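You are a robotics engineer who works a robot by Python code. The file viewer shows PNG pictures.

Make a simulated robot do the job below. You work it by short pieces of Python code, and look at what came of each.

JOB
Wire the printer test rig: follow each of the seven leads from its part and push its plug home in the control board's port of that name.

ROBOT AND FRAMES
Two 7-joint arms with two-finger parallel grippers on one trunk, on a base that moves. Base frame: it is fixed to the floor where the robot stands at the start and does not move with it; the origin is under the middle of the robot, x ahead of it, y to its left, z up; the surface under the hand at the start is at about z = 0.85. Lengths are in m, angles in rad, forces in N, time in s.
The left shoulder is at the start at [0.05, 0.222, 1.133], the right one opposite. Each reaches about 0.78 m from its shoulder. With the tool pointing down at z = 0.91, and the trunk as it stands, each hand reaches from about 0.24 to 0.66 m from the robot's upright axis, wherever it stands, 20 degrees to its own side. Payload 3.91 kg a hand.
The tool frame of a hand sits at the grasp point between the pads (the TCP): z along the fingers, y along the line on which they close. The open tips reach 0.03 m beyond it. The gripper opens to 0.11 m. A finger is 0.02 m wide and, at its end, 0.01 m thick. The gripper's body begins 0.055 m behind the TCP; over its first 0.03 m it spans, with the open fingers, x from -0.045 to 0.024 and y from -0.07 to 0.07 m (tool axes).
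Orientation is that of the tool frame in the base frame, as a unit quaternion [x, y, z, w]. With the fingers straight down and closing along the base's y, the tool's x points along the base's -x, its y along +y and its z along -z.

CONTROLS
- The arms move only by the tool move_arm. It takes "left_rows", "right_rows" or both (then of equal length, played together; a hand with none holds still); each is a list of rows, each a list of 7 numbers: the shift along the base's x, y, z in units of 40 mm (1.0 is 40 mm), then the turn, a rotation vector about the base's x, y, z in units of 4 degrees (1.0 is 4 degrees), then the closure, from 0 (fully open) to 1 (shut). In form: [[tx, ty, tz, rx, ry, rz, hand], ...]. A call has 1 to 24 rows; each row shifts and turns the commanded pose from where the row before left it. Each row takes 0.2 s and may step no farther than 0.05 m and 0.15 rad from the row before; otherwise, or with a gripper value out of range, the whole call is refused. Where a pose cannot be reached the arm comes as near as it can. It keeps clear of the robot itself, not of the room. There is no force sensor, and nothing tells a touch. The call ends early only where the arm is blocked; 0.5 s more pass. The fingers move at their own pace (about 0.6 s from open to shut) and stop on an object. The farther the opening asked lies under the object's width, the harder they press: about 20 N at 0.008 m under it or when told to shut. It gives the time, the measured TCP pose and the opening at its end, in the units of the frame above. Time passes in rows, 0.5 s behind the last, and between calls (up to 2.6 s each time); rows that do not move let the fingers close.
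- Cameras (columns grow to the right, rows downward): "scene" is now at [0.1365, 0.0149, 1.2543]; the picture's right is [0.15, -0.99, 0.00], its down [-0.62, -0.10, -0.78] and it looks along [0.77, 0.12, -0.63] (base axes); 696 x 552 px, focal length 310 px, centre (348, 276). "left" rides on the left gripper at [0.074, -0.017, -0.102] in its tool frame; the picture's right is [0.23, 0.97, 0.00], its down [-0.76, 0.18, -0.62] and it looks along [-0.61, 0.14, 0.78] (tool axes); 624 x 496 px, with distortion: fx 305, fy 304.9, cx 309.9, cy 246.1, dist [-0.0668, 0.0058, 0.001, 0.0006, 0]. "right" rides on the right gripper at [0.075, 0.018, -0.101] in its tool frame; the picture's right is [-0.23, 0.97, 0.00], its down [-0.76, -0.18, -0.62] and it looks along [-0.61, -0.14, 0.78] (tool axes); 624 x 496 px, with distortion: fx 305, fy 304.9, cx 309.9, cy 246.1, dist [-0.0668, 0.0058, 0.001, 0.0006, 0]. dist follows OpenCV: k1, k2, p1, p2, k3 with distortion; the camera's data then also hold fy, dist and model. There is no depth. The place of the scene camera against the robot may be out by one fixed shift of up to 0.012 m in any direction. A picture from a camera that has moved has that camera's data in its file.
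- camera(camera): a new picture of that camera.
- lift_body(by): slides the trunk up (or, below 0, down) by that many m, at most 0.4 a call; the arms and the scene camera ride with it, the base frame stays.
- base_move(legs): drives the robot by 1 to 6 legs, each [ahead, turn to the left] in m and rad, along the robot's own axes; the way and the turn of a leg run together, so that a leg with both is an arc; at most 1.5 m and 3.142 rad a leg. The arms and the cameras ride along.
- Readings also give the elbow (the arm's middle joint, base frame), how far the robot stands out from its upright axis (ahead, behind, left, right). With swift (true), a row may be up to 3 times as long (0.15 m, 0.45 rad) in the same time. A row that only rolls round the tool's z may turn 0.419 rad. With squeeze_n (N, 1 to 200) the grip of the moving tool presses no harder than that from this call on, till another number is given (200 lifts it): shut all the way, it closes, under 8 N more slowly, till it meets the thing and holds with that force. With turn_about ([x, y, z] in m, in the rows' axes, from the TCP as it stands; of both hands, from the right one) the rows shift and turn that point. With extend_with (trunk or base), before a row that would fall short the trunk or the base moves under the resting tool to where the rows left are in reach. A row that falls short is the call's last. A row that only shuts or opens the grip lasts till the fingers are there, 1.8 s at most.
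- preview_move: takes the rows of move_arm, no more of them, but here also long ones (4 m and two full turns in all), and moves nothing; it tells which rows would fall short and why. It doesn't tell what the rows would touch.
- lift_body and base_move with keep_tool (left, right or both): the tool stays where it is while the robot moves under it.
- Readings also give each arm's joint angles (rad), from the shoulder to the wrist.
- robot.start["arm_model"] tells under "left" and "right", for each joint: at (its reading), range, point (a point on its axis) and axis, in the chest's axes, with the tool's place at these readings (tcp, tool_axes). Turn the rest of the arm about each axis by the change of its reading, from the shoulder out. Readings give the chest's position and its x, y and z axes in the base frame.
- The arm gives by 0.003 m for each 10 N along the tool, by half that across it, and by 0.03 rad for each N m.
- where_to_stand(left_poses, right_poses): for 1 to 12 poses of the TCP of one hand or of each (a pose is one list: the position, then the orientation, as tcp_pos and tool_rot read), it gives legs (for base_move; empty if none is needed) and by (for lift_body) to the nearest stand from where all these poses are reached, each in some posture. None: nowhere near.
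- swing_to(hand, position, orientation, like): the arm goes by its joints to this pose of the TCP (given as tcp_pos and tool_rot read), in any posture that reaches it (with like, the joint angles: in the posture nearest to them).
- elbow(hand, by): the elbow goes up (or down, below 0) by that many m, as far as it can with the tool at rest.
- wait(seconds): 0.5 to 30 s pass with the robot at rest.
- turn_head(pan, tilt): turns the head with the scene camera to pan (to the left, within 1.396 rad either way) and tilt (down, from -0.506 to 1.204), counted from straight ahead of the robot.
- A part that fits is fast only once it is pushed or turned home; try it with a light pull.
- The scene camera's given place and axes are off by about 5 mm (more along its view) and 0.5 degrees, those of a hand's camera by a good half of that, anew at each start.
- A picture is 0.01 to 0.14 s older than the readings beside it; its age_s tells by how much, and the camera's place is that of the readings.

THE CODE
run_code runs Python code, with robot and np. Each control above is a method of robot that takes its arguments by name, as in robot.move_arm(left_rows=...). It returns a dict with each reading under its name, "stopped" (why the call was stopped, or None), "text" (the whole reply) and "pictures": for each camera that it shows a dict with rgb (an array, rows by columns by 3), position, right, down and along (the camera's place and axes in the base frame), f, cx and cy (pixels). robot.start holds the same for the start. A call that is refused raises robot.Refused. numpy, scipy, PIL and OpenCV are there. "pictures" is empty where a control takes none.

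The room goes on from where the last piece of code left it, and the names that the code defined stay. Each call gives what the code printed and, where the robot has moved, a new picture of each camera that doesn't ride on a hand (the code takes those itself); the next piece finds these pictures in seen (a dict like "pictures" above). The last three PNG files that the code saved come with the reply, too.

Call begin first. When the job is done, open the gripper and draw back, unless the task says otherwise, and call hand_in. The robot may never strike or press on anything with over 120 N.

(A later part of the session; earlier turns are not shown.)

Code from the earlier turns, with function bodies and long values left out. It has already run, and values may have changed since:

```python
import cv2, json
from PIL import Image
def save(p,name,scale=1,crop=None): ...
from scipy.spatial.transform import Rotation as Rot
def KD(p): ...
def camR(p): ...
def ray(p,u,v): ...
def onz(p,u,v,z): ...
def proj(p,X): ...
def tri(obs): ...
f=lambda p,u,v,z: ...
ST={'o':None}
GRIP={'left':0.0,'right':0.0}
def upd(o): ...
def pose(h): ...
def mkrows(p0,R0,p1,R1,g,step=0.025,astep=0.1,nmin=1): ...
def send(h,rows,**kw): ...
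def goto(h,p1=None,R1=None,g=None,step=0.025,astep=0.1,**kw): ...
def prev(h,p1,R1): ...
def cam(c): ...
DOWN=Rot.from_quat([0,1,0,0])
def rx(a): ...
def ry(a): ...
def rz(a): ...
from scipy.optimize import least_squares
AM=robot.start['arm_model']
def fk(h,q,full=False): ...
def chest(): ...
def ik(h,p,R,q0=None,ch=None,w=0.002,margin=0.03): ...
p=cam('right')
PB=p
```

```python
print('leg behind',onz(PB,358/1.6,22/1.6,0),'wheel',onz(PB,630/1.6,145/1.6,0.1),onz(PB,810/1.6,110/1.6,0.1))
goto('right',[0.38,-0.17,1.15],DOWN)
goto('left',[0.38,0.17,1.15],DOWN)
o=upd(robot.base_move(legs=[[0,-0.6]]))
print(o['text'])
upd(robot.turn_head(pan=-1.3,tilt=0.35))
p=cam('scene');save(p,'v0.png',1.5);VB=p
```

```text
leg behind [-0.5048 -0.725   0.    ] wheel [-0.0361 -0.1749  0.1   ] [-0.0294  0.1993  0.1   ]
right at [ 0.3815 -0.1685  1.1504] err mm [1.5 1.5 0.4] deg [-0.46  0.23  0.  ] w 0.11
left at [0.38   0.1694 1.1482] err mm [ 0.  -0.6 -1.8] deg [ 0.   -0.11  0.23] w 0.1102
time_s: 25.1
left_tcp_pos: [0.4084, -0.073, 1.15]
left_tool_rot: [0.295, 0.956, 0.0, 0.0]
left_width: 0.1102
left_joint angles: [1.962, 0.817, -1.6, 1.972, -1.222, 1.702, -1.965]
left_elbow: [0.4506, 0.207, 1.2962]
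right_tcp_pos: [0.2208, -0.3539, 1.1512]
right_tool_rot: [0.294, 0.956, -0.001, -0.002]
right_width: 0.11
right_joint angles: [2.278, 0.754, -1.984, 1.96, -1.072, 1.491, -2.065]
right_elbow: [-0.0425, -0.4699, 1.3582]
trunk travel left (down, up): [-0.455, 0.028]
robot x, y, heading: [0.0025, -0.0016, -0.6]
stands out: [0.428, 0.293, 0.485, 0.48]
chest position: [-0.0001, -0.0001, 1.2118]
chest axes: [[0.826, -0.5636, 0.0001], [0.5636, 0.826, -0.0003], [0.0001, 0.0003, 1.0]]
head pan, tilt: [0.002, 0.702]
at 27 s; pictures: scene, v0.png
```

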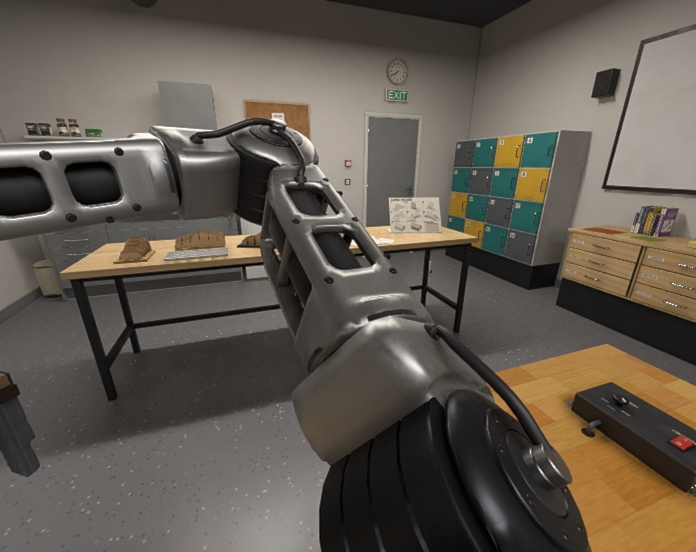

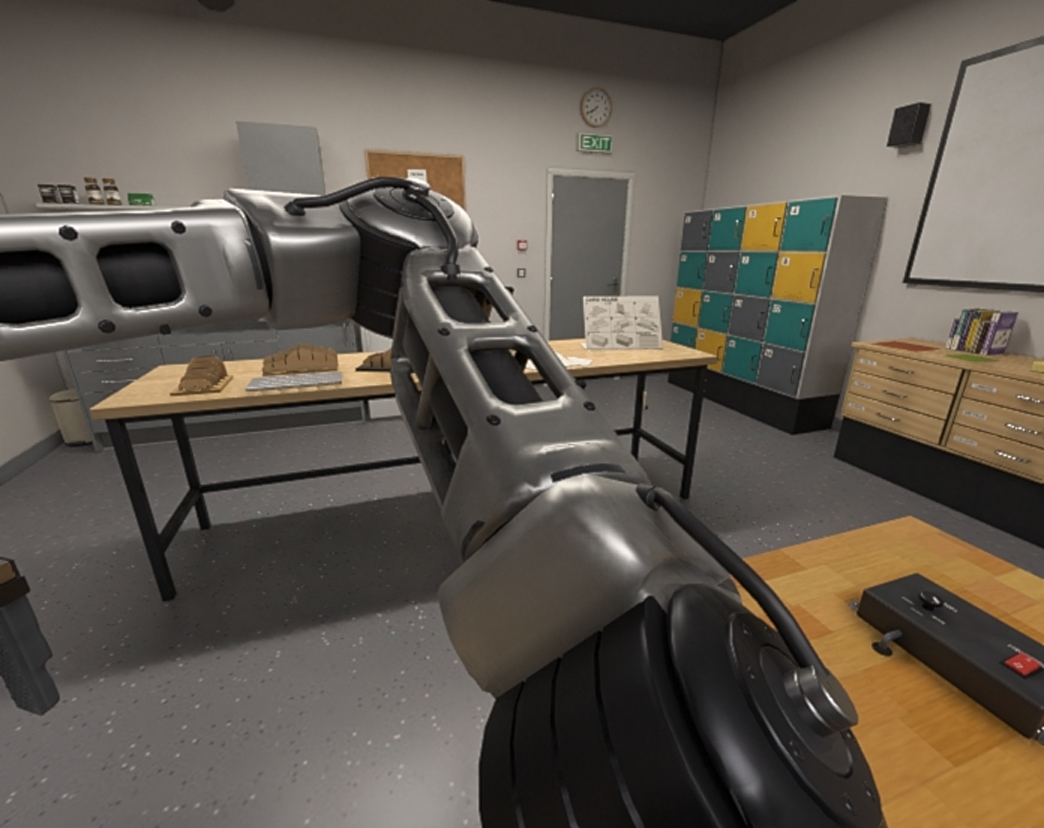

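```python
f=lambda p,u,v,z:onz(p,u/1.5,v/1.5,z)
print(f(VB,168,598,0),f(VB,686,497,0),f(VB,912,517,0.85),f(VB,912,517,0.75))
o=upd(robot.base_move(legs=[[0,-0.45]]))
upd(robot.turn_head(pan=-1.39,tilt=0.35))
p=cam('scene');save(p,'v0.png',1.2)
print(o['robot x, y, heading'],o['stands out'])
```

```text
[ 0.8813 -2.0551  0.    ] [-1.659  -2.0511  0.    ] [-1.0125 -0.64    0.85  ] [-1.2074 -0.7394  0.75  ]
[-0.0009, 0.0005, -1.05] [0.428, 0.293, 0.484, 0.481]
at 30 s; pictures: scene, v0.png
```

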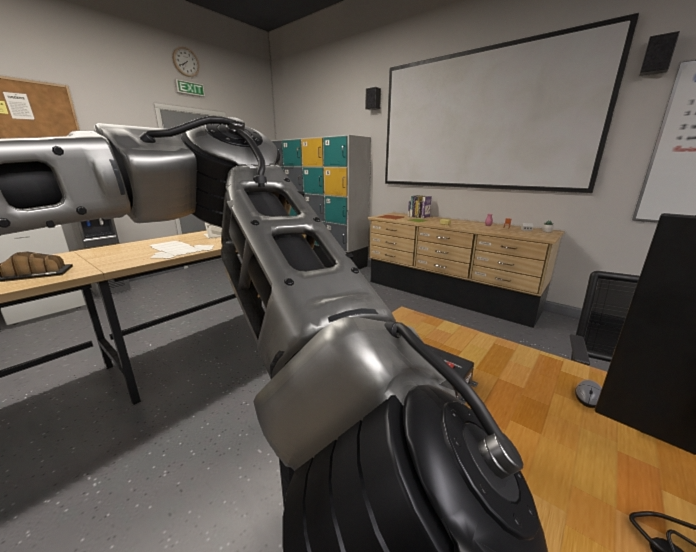

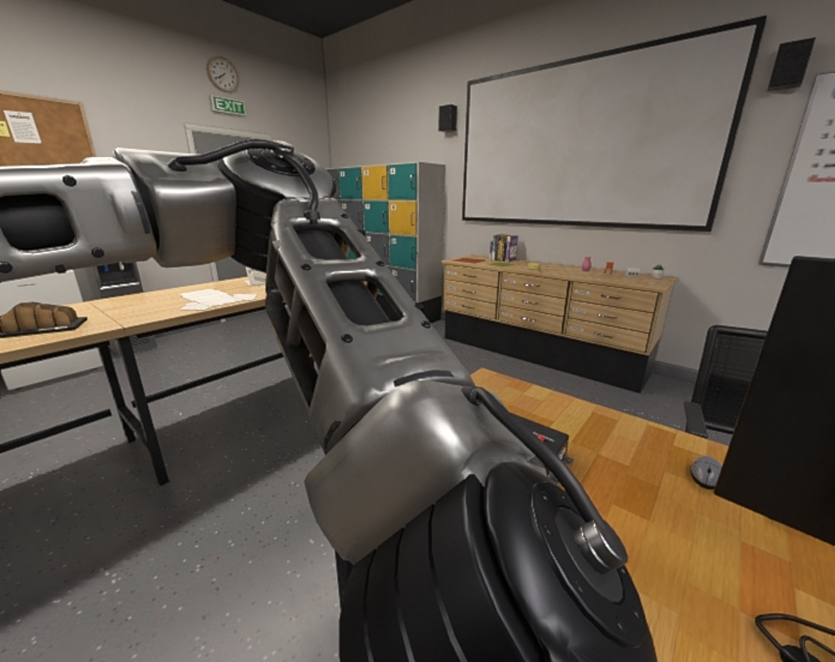

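```python
VC=p
for z in (0.7,0.75,0.85): print(z,onz(VC,715/1.2,495/1.2,z),onz(VC,834/1.2,543/1.2,z), onz(VC,480/1.2,368/1.2,z))
print(ray(VC,795/1.2,257/1.2))
print(tri([(VC,480/1.2,368/1.2),(VB,912/1.5,517/1.5)]))
```

```text
0.7 [-1.0519 -0.014   0.7   ] [-1.0466  0.1816  0.7   ] [-1.2926 -0.8049  0.7   ]
0.75 [-0.9779 -0.0207  0.75  ] [-0.973   0.1602  0.75  ] [-1.2006 -0.7525  0.75  ]
0.85 [-0.8299 -0.0342  0.85  ] [-0.8259  0.1175  0.85  ] [-1.0166 -0.6477  0.85  ]
(array([-0.0625, -0.1043,  1.3686]), array([-0.9904,  0.0871, -0.1076]))
(array([-0.9467, -0.6072,  0.8859]), [array([0.1, 0.6]), array([-0.1, -0.8])])
at 30 s; pictures: none, as the robot has not moved
```

```python
upd(robot.turn_head(pan=0,tilt=0.8))
def base(): return np.array(ST['o']['robot x, y, heading'])
o=upd(robot.base_move(legs=[[0,-np.pi/2-base()[2]]]))
print(base())
p=cam('scene');save(p,'v0.png',1)
if not o['stopped']:
    o=upd(robot.base_move(legs=[[1.2,0]]));print(base())
    if not o['stopped']:
        o=upd(robot.base_move(legs=[[0,-base()[2]]]));print(base())
```

```text
[ 0.003   0.0014 -1.565 ]
[ 0.0104 -1.2016 -1.561 ]
[ 0.0103 -1.2024  0.004 ]
at 44 s; pictures: scene, v0.png
```

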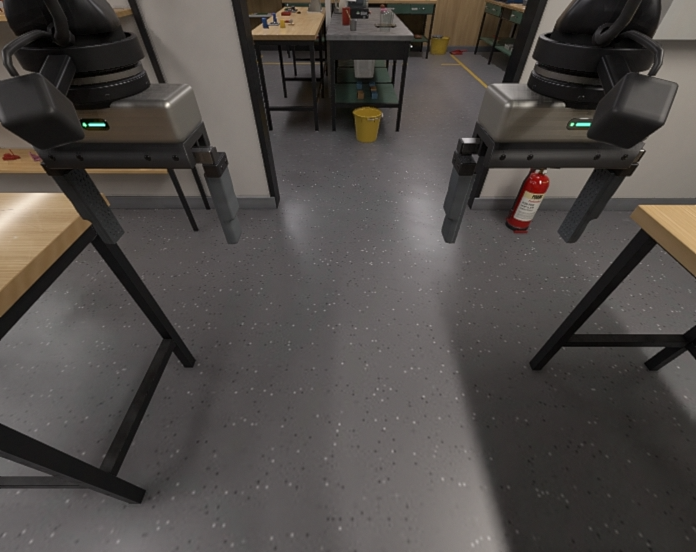

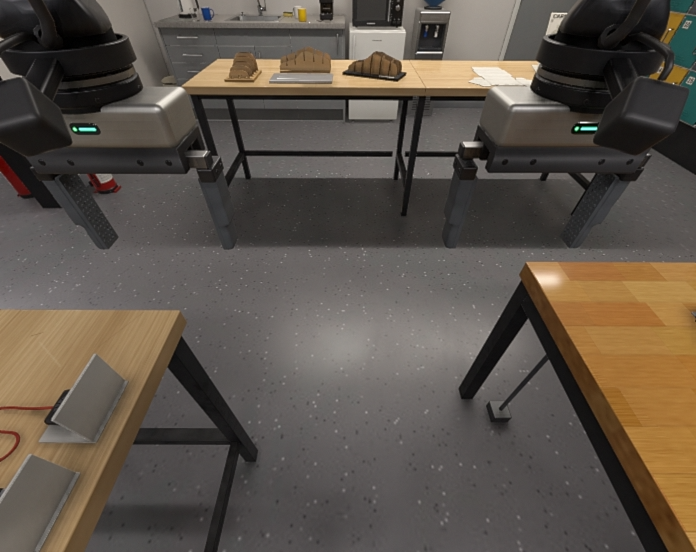

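```python
P=seen['scene']
print('shelf foot',onz(P,196,230,0),onz(P,208,209,0),'wall',onz(P,277,208,0),'table leg',onz(P,190,366,0))
o=upd(robot.base_move(legs=[[1.4,0]]));print(base())
if not o['stopped']:
    o=upd(robot.base_move(legs=[[0,np.pi/2-base()[2]]]));print(base())
```

```text
shelf foot [ 1.8699 -0.1331  0.    ] [ 2.1281 -0.1338  0.    ] wall [ 2.1447 -0.6516  0.    ] table leg [ 0.8424 -0.4631  0.    ]
[ 1.4202 -1.1881  0.018 ]
[ 1.4193 -1.1878  1.603 ]
at 55 s; pictures: scene
```

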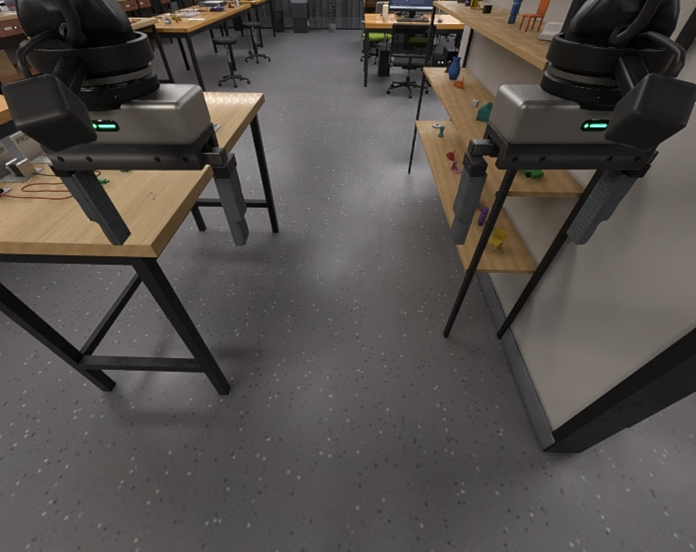

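```python
P=seen['scene']
print('shelf foot',onz(P,446,337,0),onz(P,409,174,0),'table leg',onz(P,228,394,0),onz(P,277,232,0),'corner',onz(P,154,244,.85),onz(P,264,94,.85), 'shelf board',onz(P,466,272,.4))
def wrap(a): return (a+np.pi)%(2*np.pi)-np.pi
def drive_to(x,y,th):
    b=base();a=np.arctan2(y-b[1],x-b[0]);d=np.hypot(y-b[1],x-b[0])
    o=upd(robot.base_move(legs=[[0,float(wrap(a-b[2]))]]))
    if o['stopped']:return
    o=upd(robot.base_move(legs=[[float(d),0]]))
    if o['stopped']:return
    o=upd(robot.base_move(legs=[[0,float(wrap(th-base()[2]))]]));print(base())
drive_to(1.25,-0.8,np.pi/2)
```

```text
shelf foot [ 1.8759 -0.178   0.    ] [1.8661 1.4943 0.    ] table leg [ 0.8748 -0.5007  0.    ] [0.8687 0.6393 0.    ] corner [ 0.9374 -0.5049  0.85  ] [0.9419 0.6513 0.85  ] shelf board [ 1.8807 -0.1184  0.4   ]
[ 1.2517 -0.8017  1.568 ]
at 61 s; pictures: scene
```

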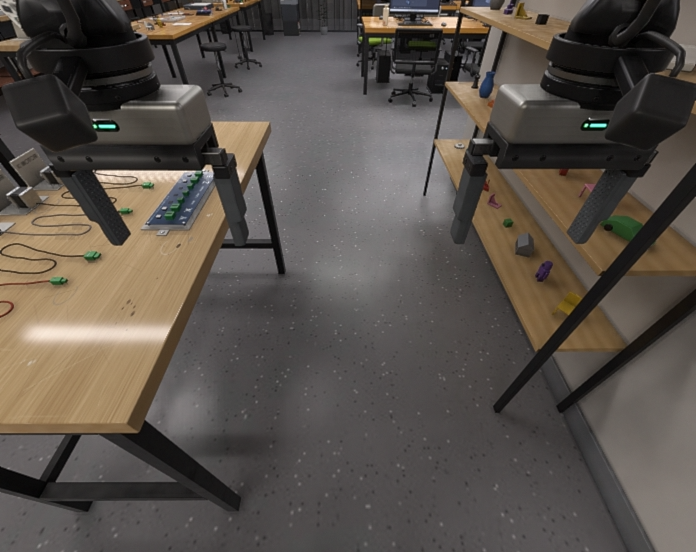

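```python
P=seen['scene']
print('corner',onz(P,136,420,.85),onz(P,269,123,.85),'shelf',onz(P,497,411,0),onz(P,425,195,0))
o=upd(robot.base_move(legs=[[0.92,0]]));print(base())
if not o['stopped']:
    o=upd(robot.base_move(legs=[[0,float(wrap(np.pi-base()[2]))]]));print(base())
upd(robot.turn_head(pan=0,tilt=0.7))
p=cam('scene');save(p,'s.png',2);S1=p
print(ST['o']['text'])
```

```text
corner [ 0.9419 -0.5061  0.85  ] [0.9294 0.6624 0.85  ] shelf [ 1.8763 -0.172   0.    ] [1.8684 1.5187 0.    ]
[1.2475 0.1006 1.584 ]
[1.2474 0.1047 3.14  ]
time_s: 71.8
left_tcp_pos: [0.8688, -0.0671, 1.1498]
left_tool_rot: [1.0, -0.001, 0.001, 0.0]
left_width: 0.1102
left_joint angles: [1.957, 0.819, -1.593, 1.972, -1.225, 1.705, -1.965]
left_elbow: [0.9952, -0.3241, 1.2919]
right_tcp_pos: [0.864, 0.2729, 1.1496]
right_tool_rot: [1.0, -0.002, 0.002, -0.003]
right_width: 0.11
right_joint angles: [2.267, 0.75, -1.977, 1.953, -1.075, 1.494, -2.063]
right_elbow: [1.0169, 0.5165, 1.3539]
trunk travel left (down, up): [-0.455, 0.028]
robot x, y, heading: [1.2474, 0.1047, 3.14]
stands out: [0.429, 0.293, 0.485, 0.48]
chest position: [1.2479, 0.1033, 1.2134]
chest axes: [[-1.0, 0.0029, 0.0], [-0.0029, -1.0, 0.0], [0.0, 0.0, 1.0]]
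head pan, tilt: [0.0, 0.702]
at 72 s; pictures: scene, s.png
```

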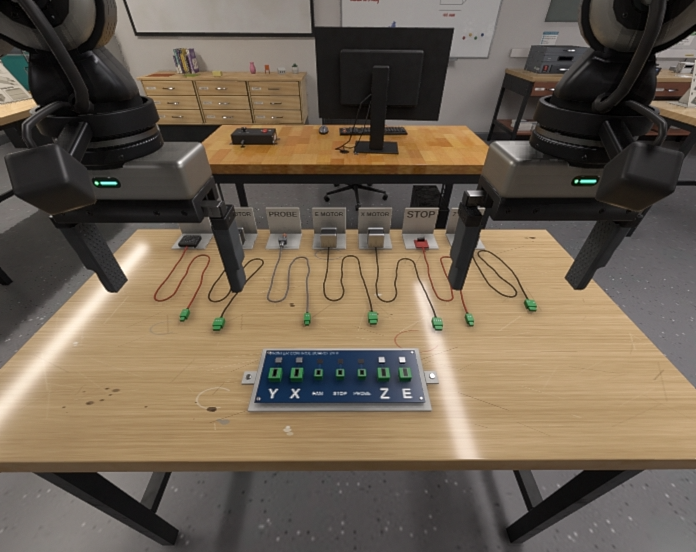

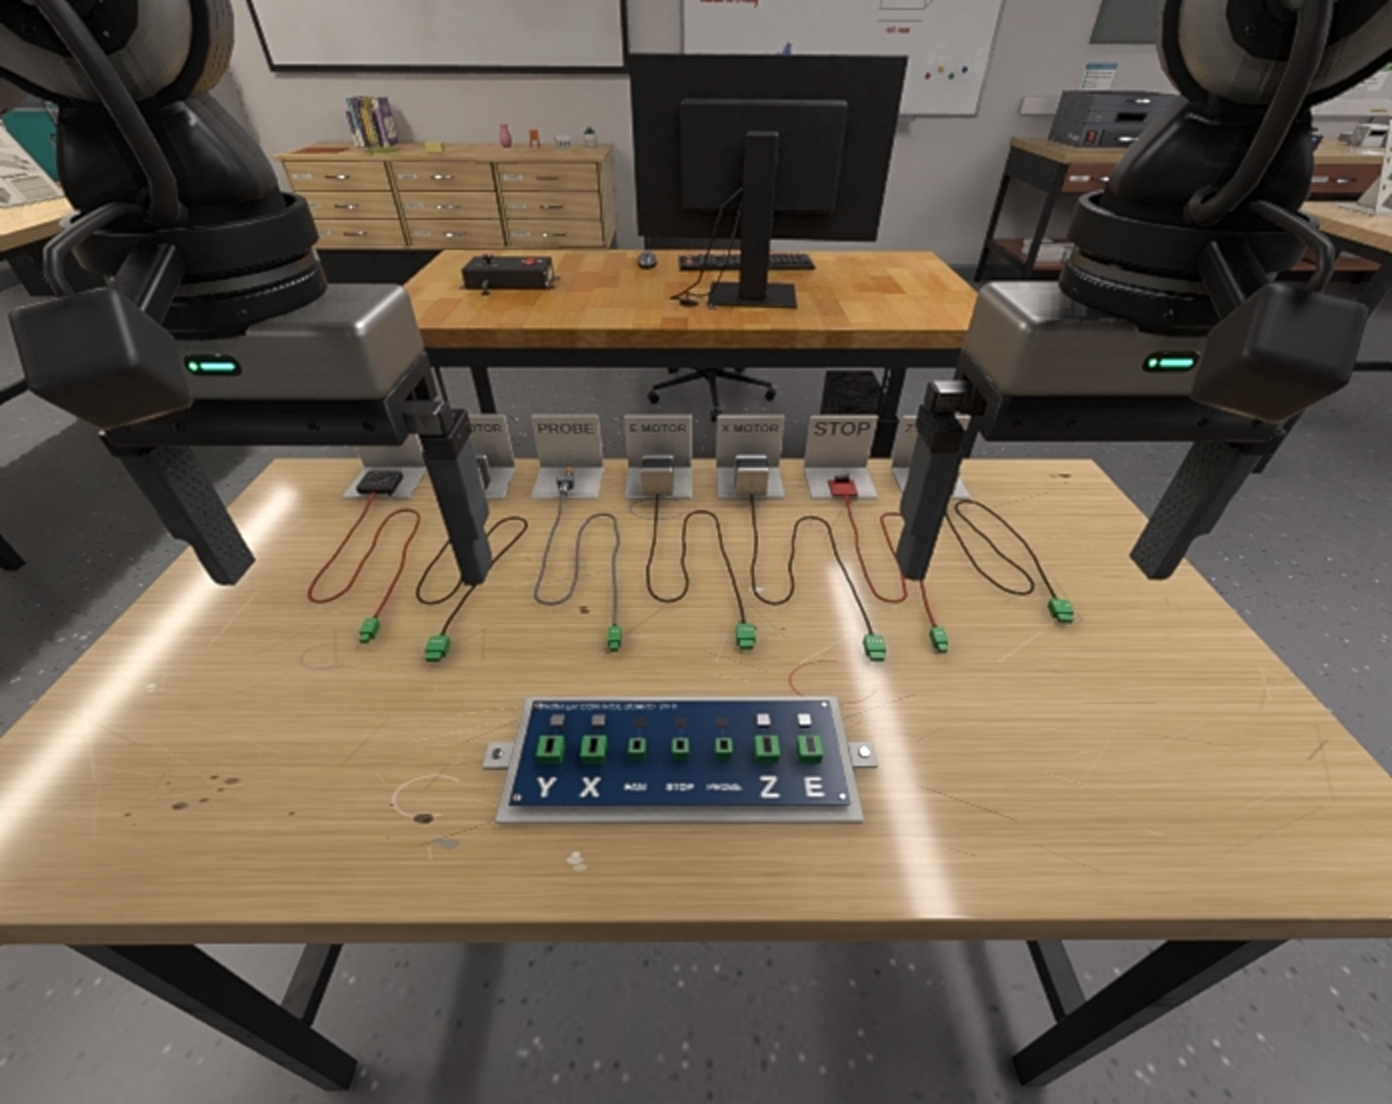

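```python
for n,(u,v) in dict(p1=(1061,609),p2=(939,638),p3=(875,645),p4=(745,634),p5=(614,636),p6=(437,646),p7=(369,628),Y=(550,745),E=(810,744)).items():
    print(n,onz(S1,u/2,v/2,0.86))
print('edge',onz(S1,348,459,.85))
DN=rz(180)*DOWN
goto('left',[0.87,-0.12,1.1],DN)
goto('right',[0.85,0.11,0.96],DN)
p=cam('right');save(p,'r.png',2);RB1=p
```

```text
p1 [0.6461 0.4932 0.86  ]
p2 [0.6869 0.351  0.86  ]
p3 [0.6961 0.284  0.86  ]
p4 [0.681  0.1547 0.86  ]
p5 [0.6835 0.0213 0.86  ]
p6 [ 0.6965 -0.1545  0.86  ]
p7 [ 0.6719 -0.2323  0.86  ]
Y [ 0.8089 -0.0215  0.86  ]
E [0.8084 0.2029 0.86  ]
edge [0.9418 0.1041 0.85  ]
left at [ 0.869  -0.1183  1.0982] err mm [-1.   1.7 -1.8] deg [-0.   -0.11 -0.11] w 0.1102
right at [0.8505 0.1098 0.9596] err mm [ 0.5 -0.2 -0.4] deg [-0.11  0.   -0.23] w 0.11
at 75 s; pictures: scene, r.png
```

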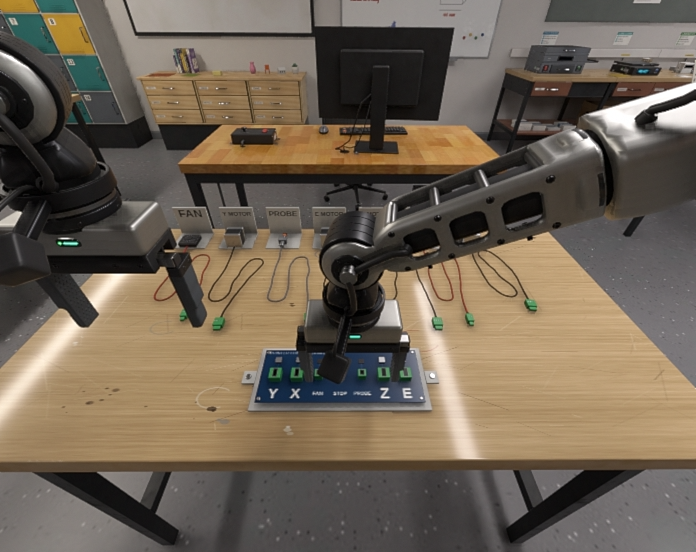

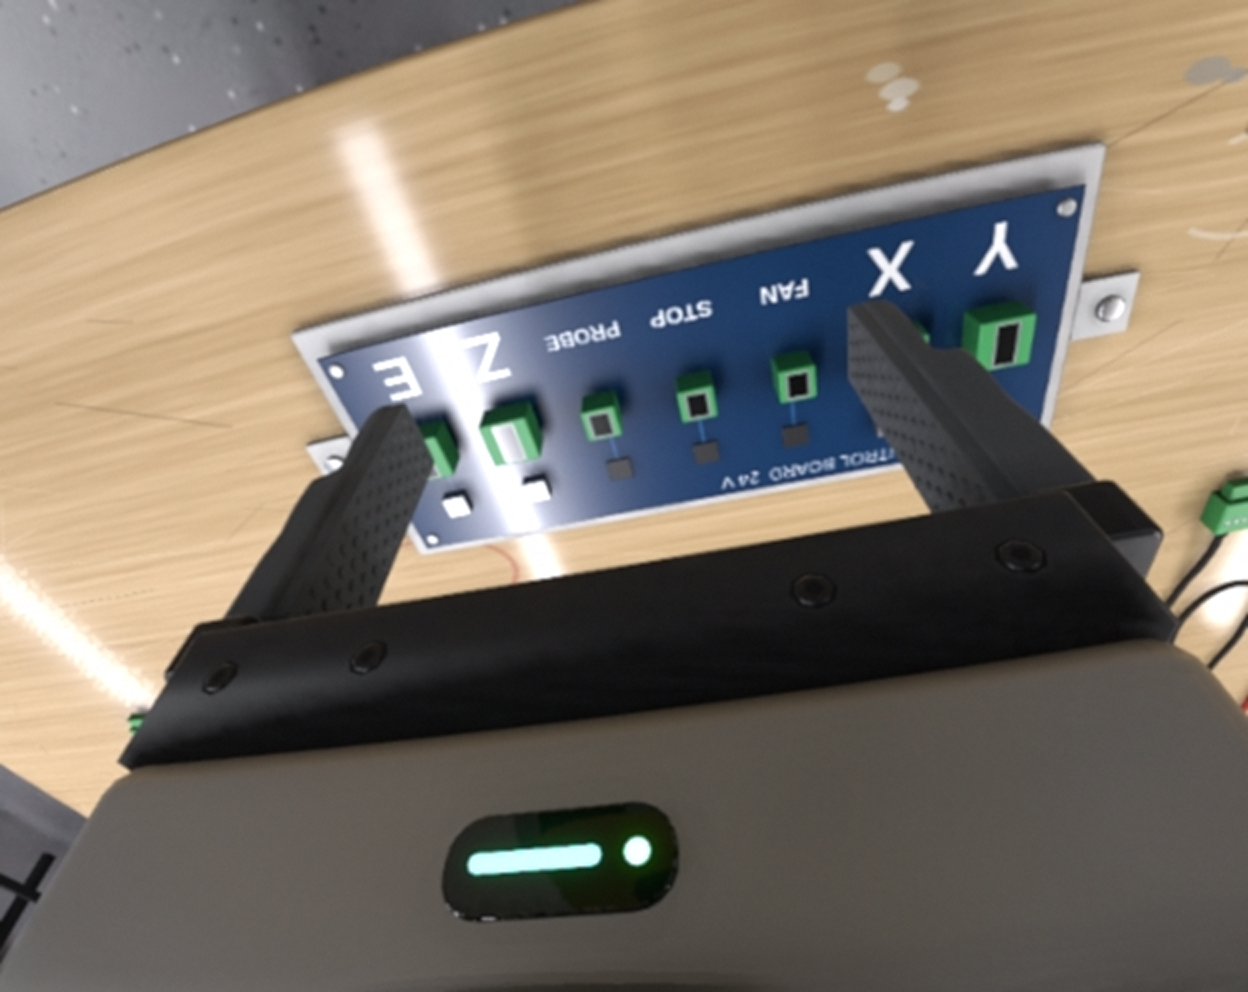

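```python
goto('right',[0.85,0.33,1.05],DN)
goto('left',[0.70,-0.175,0.92],DN)
p=cam('left');save(p,'l1.png',2);LA=p
uv=proj(p,[0.69,-0.18,0.86])[0].astype(int);save(p,'l2.png',5,(max(0,uv[0]-120),max(0,uv[1]-70),uv[0]+120,uv[1]+70))
```

```text
right at [0.8496 0.3296 1.051 ] err mm [-0.4 -0.4  1. ] deg [-0.11  0.    0.23] w 0.11
left at [ 0.7013 -0.1764  0.9206] err mm [ 1.3 -1.4  0.6] deg [0.   0.11 0.  ] w 0.1102
at 81 s; pictures: scene, l1.png, l2.png
```

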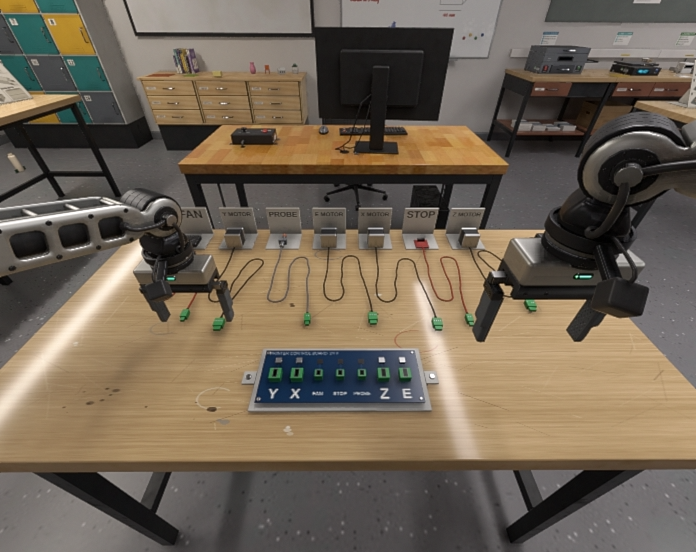

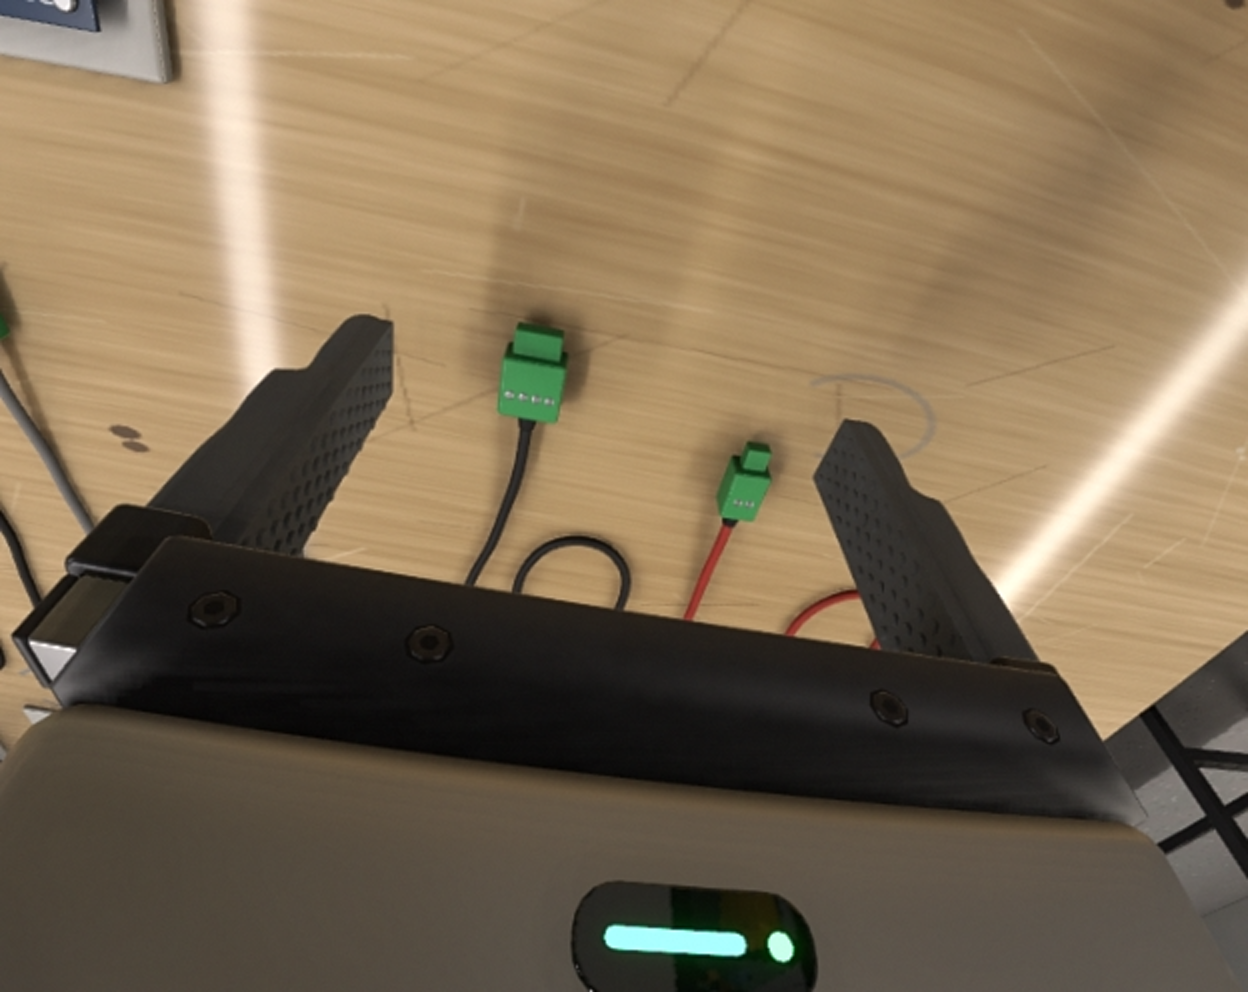

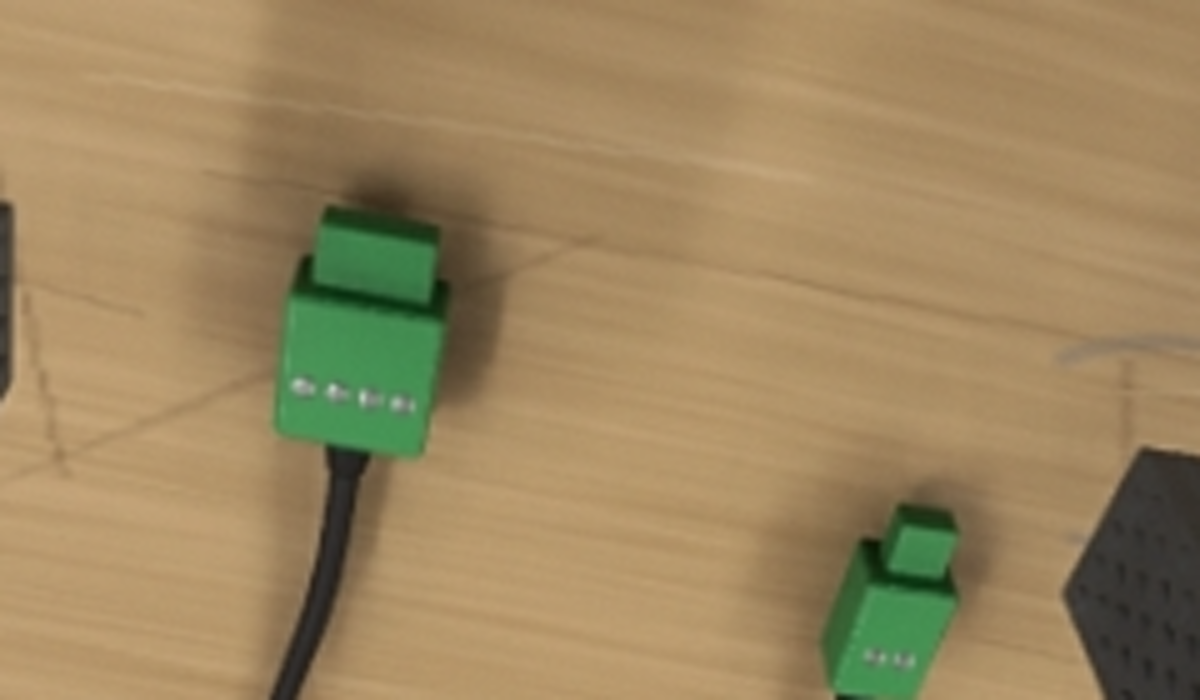

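```python
def shot(h):
    p=cam(h);p=dict(p);p['tp'],p['tR']=pose(h);p['h']=h;return p
def toolR(a,u,al):
    a=np.array(a,float);u=np.array(u,float);s,c=np.sin(np.radians(al)),np.cos(np.radians(al))
    z=a*s-u*c;x=-(a*c+u*s);return Rot.from_matrix(np.array([x,np.cross(z,x),z]).T)
def view_pose(target,yaw,tilt,d):
    # tool down, camera side at +x turned by yaw; tilt>0 leans the tool so that the camera looks more straight down
    R=rz(yaw)*DN*ry(tilt)
    return np.array(target)-R.apply([0.0,0,d]),R
BC=np.array([0.815,0.09,0.865])
def ok(h,P,R): 
    t=prev(h,P,R)
    if 'every row' not in t: print('  ',t)
    return 'every row' in t
goto('right',[0.85,0.45,1.05],DN)
goto('left',[0.8,-0.05,1.0],DN)
CL=[]
for yaw,tilt,d,dy in [(0,0,0.09,-0.04),(0,0,0.14,0),(30,15,0.1,0.03),(60,30,0.1,-0.03),(90,45,0.11,0),(90,20,0.09,0.04),(120,25,0.10,-0.04),(150,15,0.13,0),(180,0,0.10,0.02),(180,25,0.09,-0.03)]:
    P,R=view_pose(BC+[0,dy,0],yaw,tilt,d)
    if ok('left',P,R):
        goto('left',P,R);CL.append(shot('left'))
def mont(ps,name,cols=3,crop=(0,0,624,330),scale=1):
    ims=[p['rgb'][crop[1]:crop[3],crop[0]:crop[2]] for p in ps]
    while len(ims)%cols: ims.append(np.zeros_like(ims[0]))
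    im=np.vstack([np.hstack(ims[i:i+cols]) for i in range(0,len(ims),cols)])
    Image.fromarray(cv2.resize(im,None,fx=scale,fy=scale,interpolation=cv2.INTER_CUBIC)).save(name)
mont(CL,'m.png')
```

```text
right at [0.8474 0.4501 1.049 ] err mm [-2.6  0.1 -1. ] deg [-0.34  0.    0.23] w 0.11
left at [ 0.7972 -0.0473  0.9995] err mm [-2.8  2.7 -0.5] deg [-0.11  0.23  0.  ] w 0.1102
left at [0.8163 0.0508 0.9562] err mm [1.3 0.8 1.2] deg [-0.11  0.11  0.  ] w 0.1102
left at [0.8142 0.0891 1.0052] err mm [-0.8 -0.9  0.2] deg [-0.   -0.46 -0.11] w 0.1102
left at [0.7913 0.1077 0.9622] err mm [-1.3  0.6  0.6] deg [0.05 0.25 0.2 ] w 0.1102
left at [0.7918 0.015  0.9488] err mm [ 1.8 -1.7 -2.8] deg [ 0.15 -0.3  -0.12] w 0.1102
left at [0.8165 0.0122 0.9439] err mm [ 1.5 -0.   1.1] deg [-0.39 -0.23  0.34] w 0.1102
left at [0.8149 0.0999 0.9514] err mm [-0.1  0.7  1.8] deg [-0.22  0.27 -0.12] w 0.1102
left at [0.8345 0.0123 0.9548] err mm [-1.6 -1.1 -0.8] deg [ 0.36  0.04 -0.21] w 0.1102
left at [0.8453 0.0719 0.9892] err mm [ 1.2 -1.3 -1.4] deg [-0.18  0.03  0.21] w 0.1102
left at [0.8132 0.1124 0.9657] err mm [-1.8  2.4  0.7] deg [ 0.11  0.11 -0.34] w 0.1102
left at [0.8523 0.0613 0.946 ] err mm [-0.7  1.3 -0.6] deg [0.5  0.29 0.12] w 0.1102
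at 99 s; pictures: scene, m.png
```

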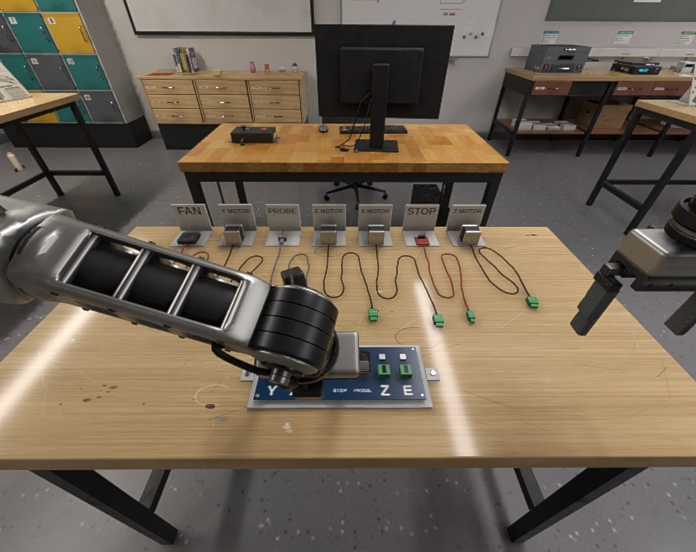

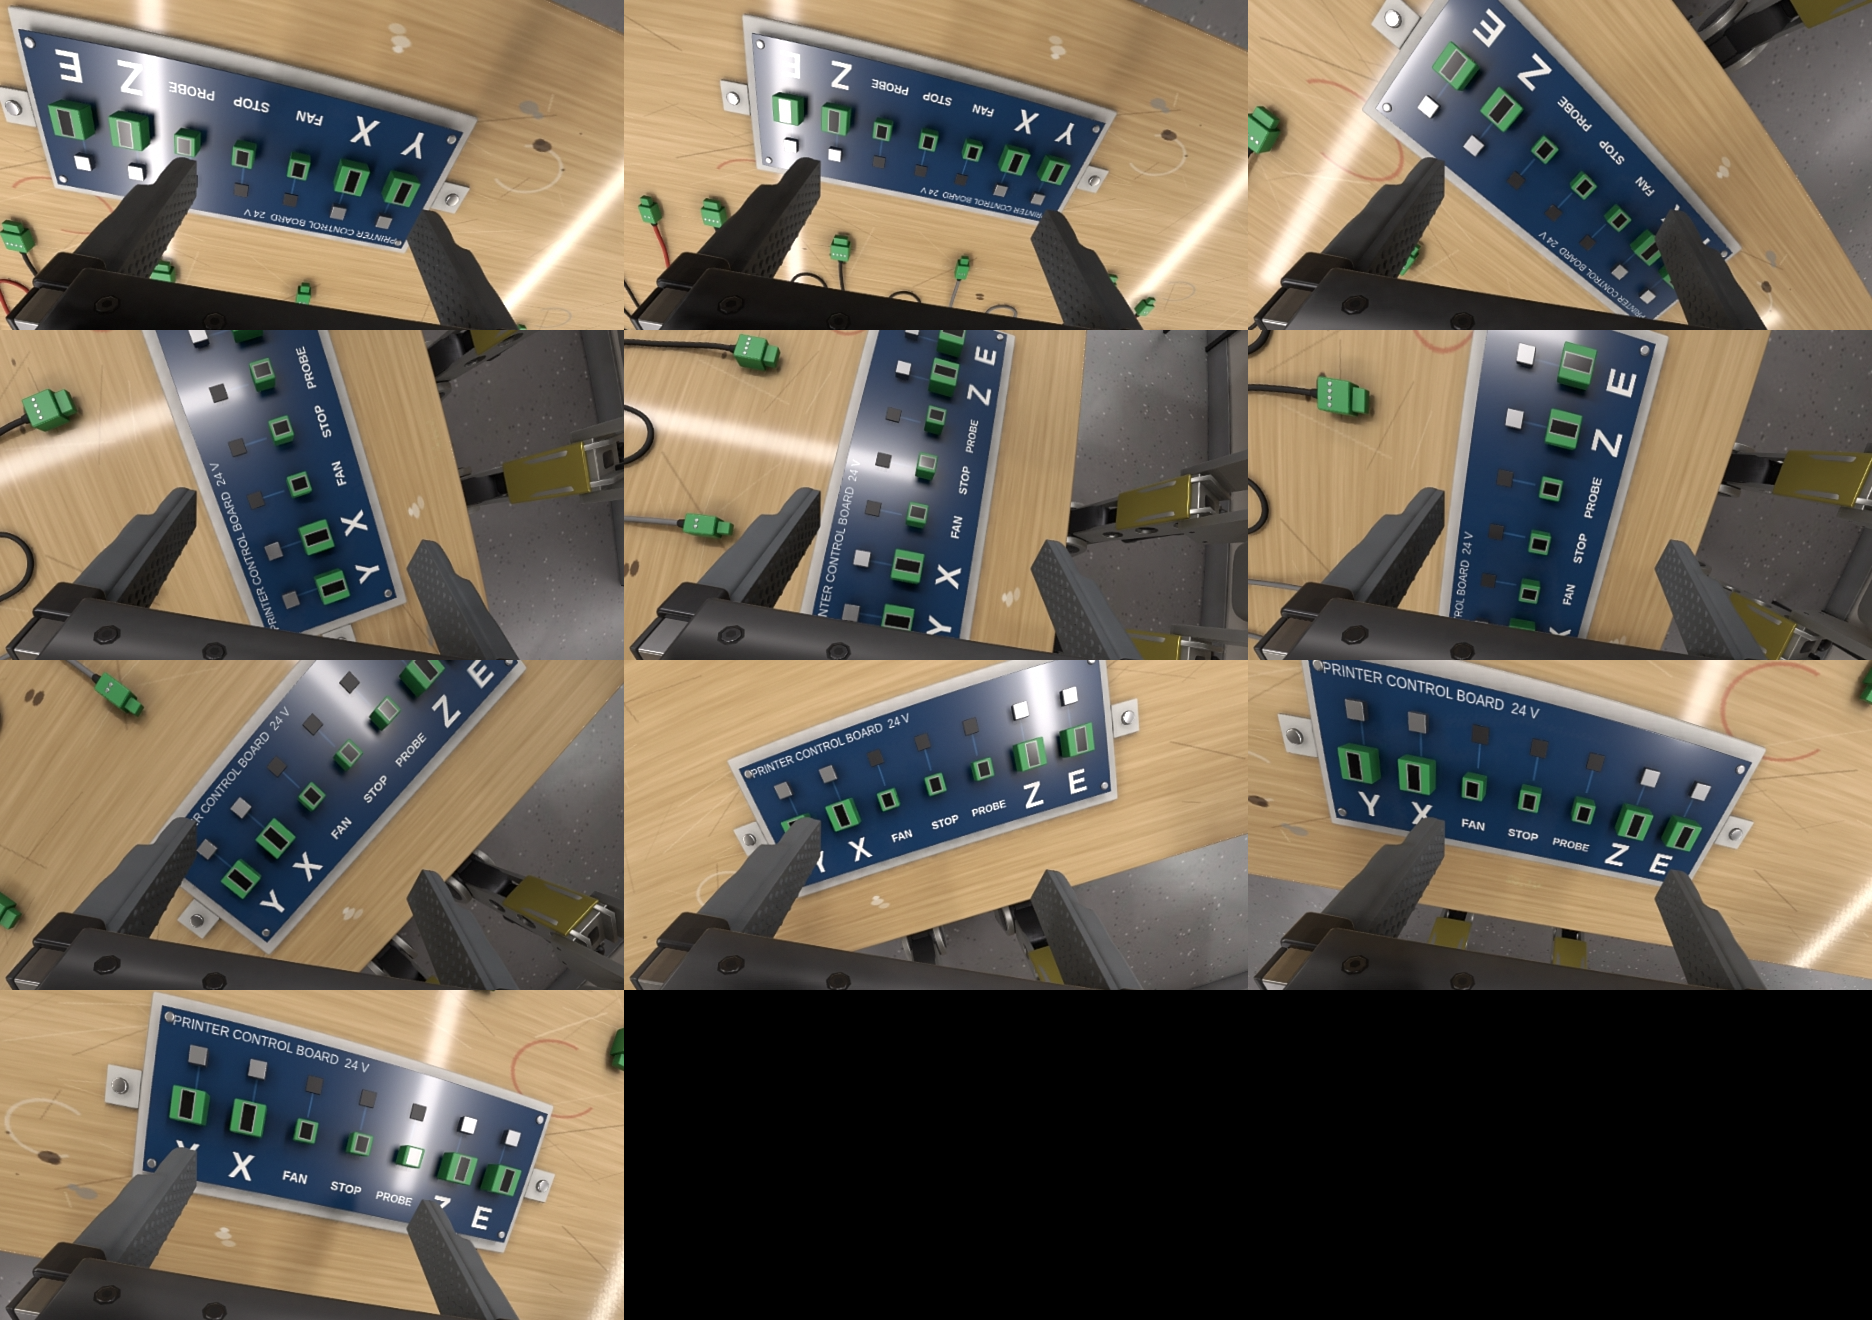

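```python
goto('left',[0.85,-0.05,1.02],rz(160)*DN)
goto('left',[0.88,-0.25,1.02],rz(90)*DN)
goto('right',[0.82,0.2,1.0],DN)
CR=[]
for yaw,tilt,d,dy in [(0,0,0.09,0.04),(0,0,0.14,0),(30,15,0.1,-0.03),(60,30,0.1,0.03),(90,45,0.11,0),(90,20,0.09,-0.04),(120,25,0.10,0.04),(150,15,0.13,0),(180,0,0.10,-0.02),(180,25,0.09,0.03)]:
    P,R=view_pose(BC+[0,dy,0],-yaw,tilt,d)
    if ok('right',P,R):
        goto('right',P,R);CR.append(shot('right'))
goto('right',[0.85,0.25,1.02],rz(-160)*DN)
goto('right',[0.88,0.42,1.02],rz(-90)*DN)
mont(CR,'m.png',4,scale=0.6)
print(ST['o']['text'])
```

```text
left at [ 0.8509 -0.052   1.0208] err mm [ 0.9 -2.   0.8] deg [-0.23  0.04  0.08] w 0.1102
left at [ 0.8805 -0.252   1.0185] err mm [ 0.5 -2.  -1.5] deg [-0.08  0.08 -0.16] w 0.1102
right at [0.8203 0.2025 1.    ] err mm [0.3 2.5 0. ] deg [ 0.11 -0.    0.11] w 0.11
right at [0.8127 0.1302 0.9557] err mm [-2.3  0.2  0.7] deg [ 0.23 -0.    0.  ] w 0.11
right at [0.8176 0.0878 1.0051] err mm [ 2.6 -2.2  0.1] deg [-0.34  0.   -0.34] w 0.11
right at [0.7919 0.0734 0.9613] err mm [-0.7  0.5 -0.3] deg [ 0.22 -0.41 -0.01] w 0.11
right at [0.7902 0.1657 0.9517] err mm [0.2 2.4 0.1] deg [ 0.18  0.44 -0.05] w 0.11
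right at [0.8143 0.166  0.9435] err mm [-0.7 -1.8  0.7] deg [-0.23  0.21  0.09] w 0.11
right at [0.8153 0.0816 0.9465] err mm [ 0.3  0.8 -3.1] deg [ 0.29 -0.28  0.3 ] w 0.11
right at [0.839  0.1665 0.9581] err mm [ 2.9 -0.1  2.5] deg [-0.27  0.13 -0.4 ] w 0.11
right at [0.8423 0.1074 0.9897] err mm [-1.8  0.6 -0.9] deg [ 0.13 -0.23 -0.22] w 0.11
right at [0.8139 0.0694 0.9661] err mm [-1.1 -0.6  1.1] deg [0.11 0.   0.46] w 0.11
right at [0.8532 0.1215 0.9469] err mm [0.2 1.5 0.3] deg [-0.34  0.07  0.07] w 0.11
right at [0.8492 0.2459 1.0197] err mm [-0.8 -4.1 -0.3] deg [ 0.43  0.19 -0.3 ] w 0.11
right at [0.881  0.4226 1.0195] err mm [ 1.   2.6 -0.5] deg [ 0.08 -0.08  0.16] w 0.11
time_s: 126.4
left_tcp_pos: [0.8793, -0.25, 1.0187]
left_tool_rot: [0.707, 0.707, -0.001, -0.001]
left_width: 0.1102
left_joint angles: [1.81, 1.384, -1.845, 2.033, -1.553, 1.515, -0.925]
left_elbow: [1.1247, -0.404, 1.2234]
right_tcp_pos: [0.881, 0.4226, 1.0195]
right_tool_rot: [0.708, -0.706, 0.0, -0.001]
right_width: 0.11
right_joint angles: [2.07, 1.265, -2.147, 2.079, -1.491, 1.417, -0.81]
right_elbow: [1.1012, 0.6024, 1.2516]
right joints allow a turn about the tool's z of: [3.84, -2.094]
trunk travel left (down, up): [-0.453, 0.029]
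robot x, y, heading: [1.2474, 0.1047, 3.14]
stands out: [0.437, 0.293, 0.575, 0.569]
chest position: [1.2472, 0.105, 1.2119]
chest axes: [[-1.0, 0.0029, -0.0001], [-0.0029, -1.0, -0.0001], [-0.0001, -0.0001, 1.0]]
head pan, tilt: [0.0, 0.702]
at 126 s; pictures: scene, m.png
```

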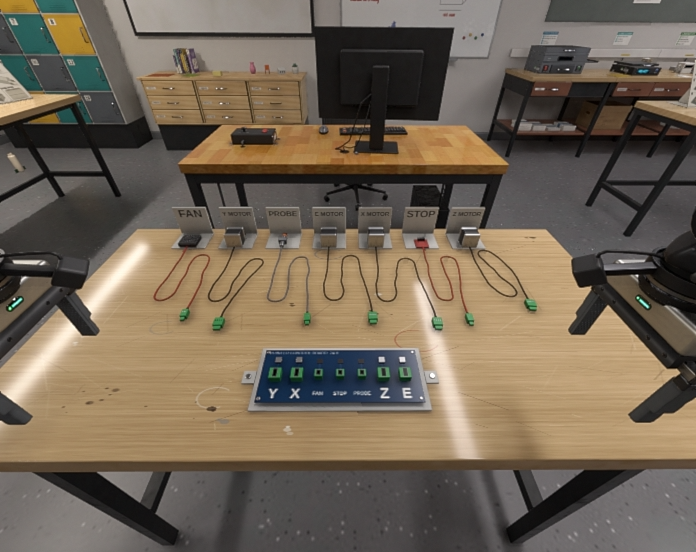

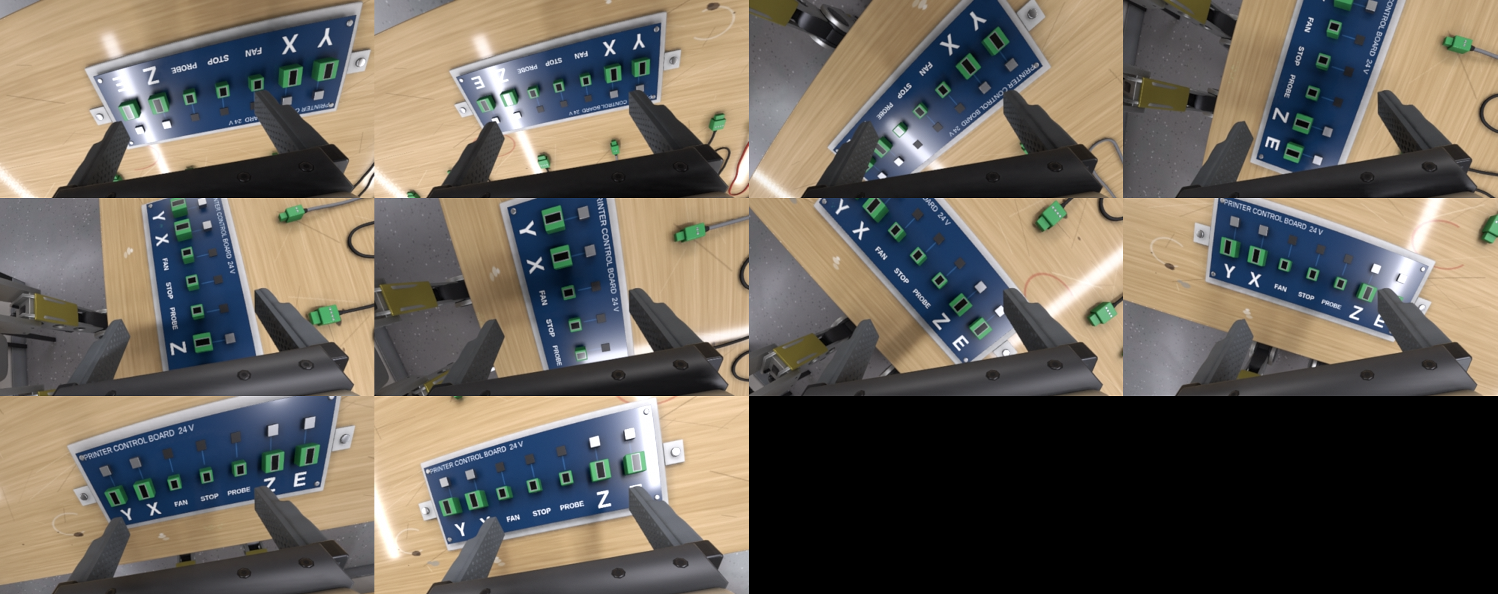

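```python
import pickle,os
print(os.cpu_count())
NOM={}
for h,C in(('left',CL),('right',CR)):
    ts=[p['tR'].inv().apply(p['position']-p['tp']) for p in C];Rs=Rot.concatenate([p['tR'].inv()*Rot.from_matrix(camR(p)) for p in C])
    NOM[h]=(np.mean(ts,0),Rs.mean());print(h,np.mean(ts,0),np.std(ts,0)*1000,np.degrees((Rs*Rs.mean().inv()).magnitude()).round(2))
def fproj(p,X):
    Xc=(np.asarray(X)-np.array(p['position']))@camR(p)
    return cproj(p,Xc)
def cproj(p,Xc):
    K,D=KD(p);x=Xc[...,0]/Xc[...,2];y=Xc[...,1]/Xc[...,2];r2=x*x+y*y;k=1+D[0]*r2+D[1]*r2*r2
    xd=x*k+2*D[2]*x*y+D[3]*(r2+2*x*x);yd=y*k+D[2]*(r2+2*y*y)+2*D[3]*x*y
    return np.stack([K[0,0]*xd+K[0,2],K[1,1]*yd+K[1,2]],-1)
def ortho(p,x0,x1,y0,y1,z,res,img=None,interp=cv2.INTER_CUBIC):
    xs=np.arange(x0,x1,res);ys=np.arange(y0,y1,res)
    X,Y=np.meshgrid(xs,ys,indexing='ij');uv=fproj(p,np.stack([X,Y,np.full_like(X,z)],-1)).astype(np.float32)
    return cv2.remap(p['rgb'] if img is None else img,uv[...,0],uv[...,1],interp)
# gripper masks (open)
MASK={}
for h,poly in dict(left=[(0,310),(30,270),(60,245),(130,180),(175,150),(203,153),(203,200),(160,272),(430,318),(400,240),(418,203),(445,205),(480,245),(535,328),(580,410),(624,470),(624,496),(0,496)],right=[(0,496),(0,480),(55,380),(95,305),(150,235),(188,196),(208,196),(223,230),(198,295),(455,252),(418,192),(418,146),(450,144),(490,170),(565,236),(590,265),(595,320),(624,350),(624,496)]).items():
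    m=np.full((496,624),255,np.uint8);cv2.fillPoly(m,[np.array(poly)],0);MASK[h]=cv2.erode(m,np.ones((5,5),np.uint8),borderValue=0)
sift=cv2.SIFT_create(4000,contrastThreshold=0.015)
ALL=CL+CR
B=(0.72,0.93,-0.14,0.32);res=0.0004
F=[]
for p in ALL:
    o=ortho(p,*B,0.858,res);m=ortho(p,*B,0.858,res,MASK[p['h']],cv2.INTER_NEAREST)
    k,d=sift.detectAndCompute(cv2.cvtColor(o,cv2.COLOR_RGB2GRAY),cv2.erode(m,np.ones((9,9),np.uint8)))
    xy=np.array([[B[0]+(q.pt[1]-0.25)*res,B[2]+(q.pt[0]-0.25)*res,0.858] for q in k]);sz=np.array([q.size for q in k])
    keep=sz<14
    F.append((xy[keep],d[keep],fproj(p,xy[keep])))
print([len(f[0]) for f in F])
par={}
def find(a):
    while par.setdefault(a,a)!=a: par[a]=par[par[a]];a=par[a]
    return a
bf=cv2.BFMatcher()
for i in range(len(F)):
    for j in range(i):
        ms=[a for a,b in bf.knnMatch(F[i][1],F[j][1],k=2) if a.distance<0.7*b.distance and np.linalg.norm(F[i][0][a.queryIdx]-F[j][0][a.trainIdx])<0.02]
        if len(ms)<12: continue
        A=np.array([F[i][0][a.queryIdx][:2] for a in ms]);Bq=np.array([F[j][0][a.trainIdx][:2] for a in ms])
        H,inl=cv2.findHomography(A*1000,Bq*1000,cv2.RANSAC,0.5)
        for a,g in zip(ms,inl[:,0]):
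            if g: par[find((i,a.queryIdx))]=find((j,a.trainIdx))
T={}
for a in list(par):T.setdefault(find(a),[]).append(a)
TR=[t for t in T.values() if len(t)>=4 and len(set(i for i,_ in t))==len(t)]
print(len(TR),sum(map(len,TR)),np.bincount([i for t in TR for i,_ in t]))
```

```text
2
left [ 0.0738 -0.0172 -0.1022] [0.8354 1.0429 0.704 ] [0.09 0.12 0.16 0.19 0.03 0.18 0.18 0.09 0.11 0.21]
right [ 0.0757  0.0179 -0.1017] [0.646  1.24   0.5003] [0.15 0.1  0.14 0.09 0.16 0.2  0.07 0.09 0.18 0.12]
[966, 1049, 838, 771, 710, 506, 666, 1019, 1063, 1149, 487, 544, 533, 416, 427, 453, 452, 656, 654, 741]
479 3839 [169 173 211 227 201 165 213 219 212 208 135 113 179 205 158 213 167 222 225 224]
at 126 s; pictures: none, as the robot has not moved
```

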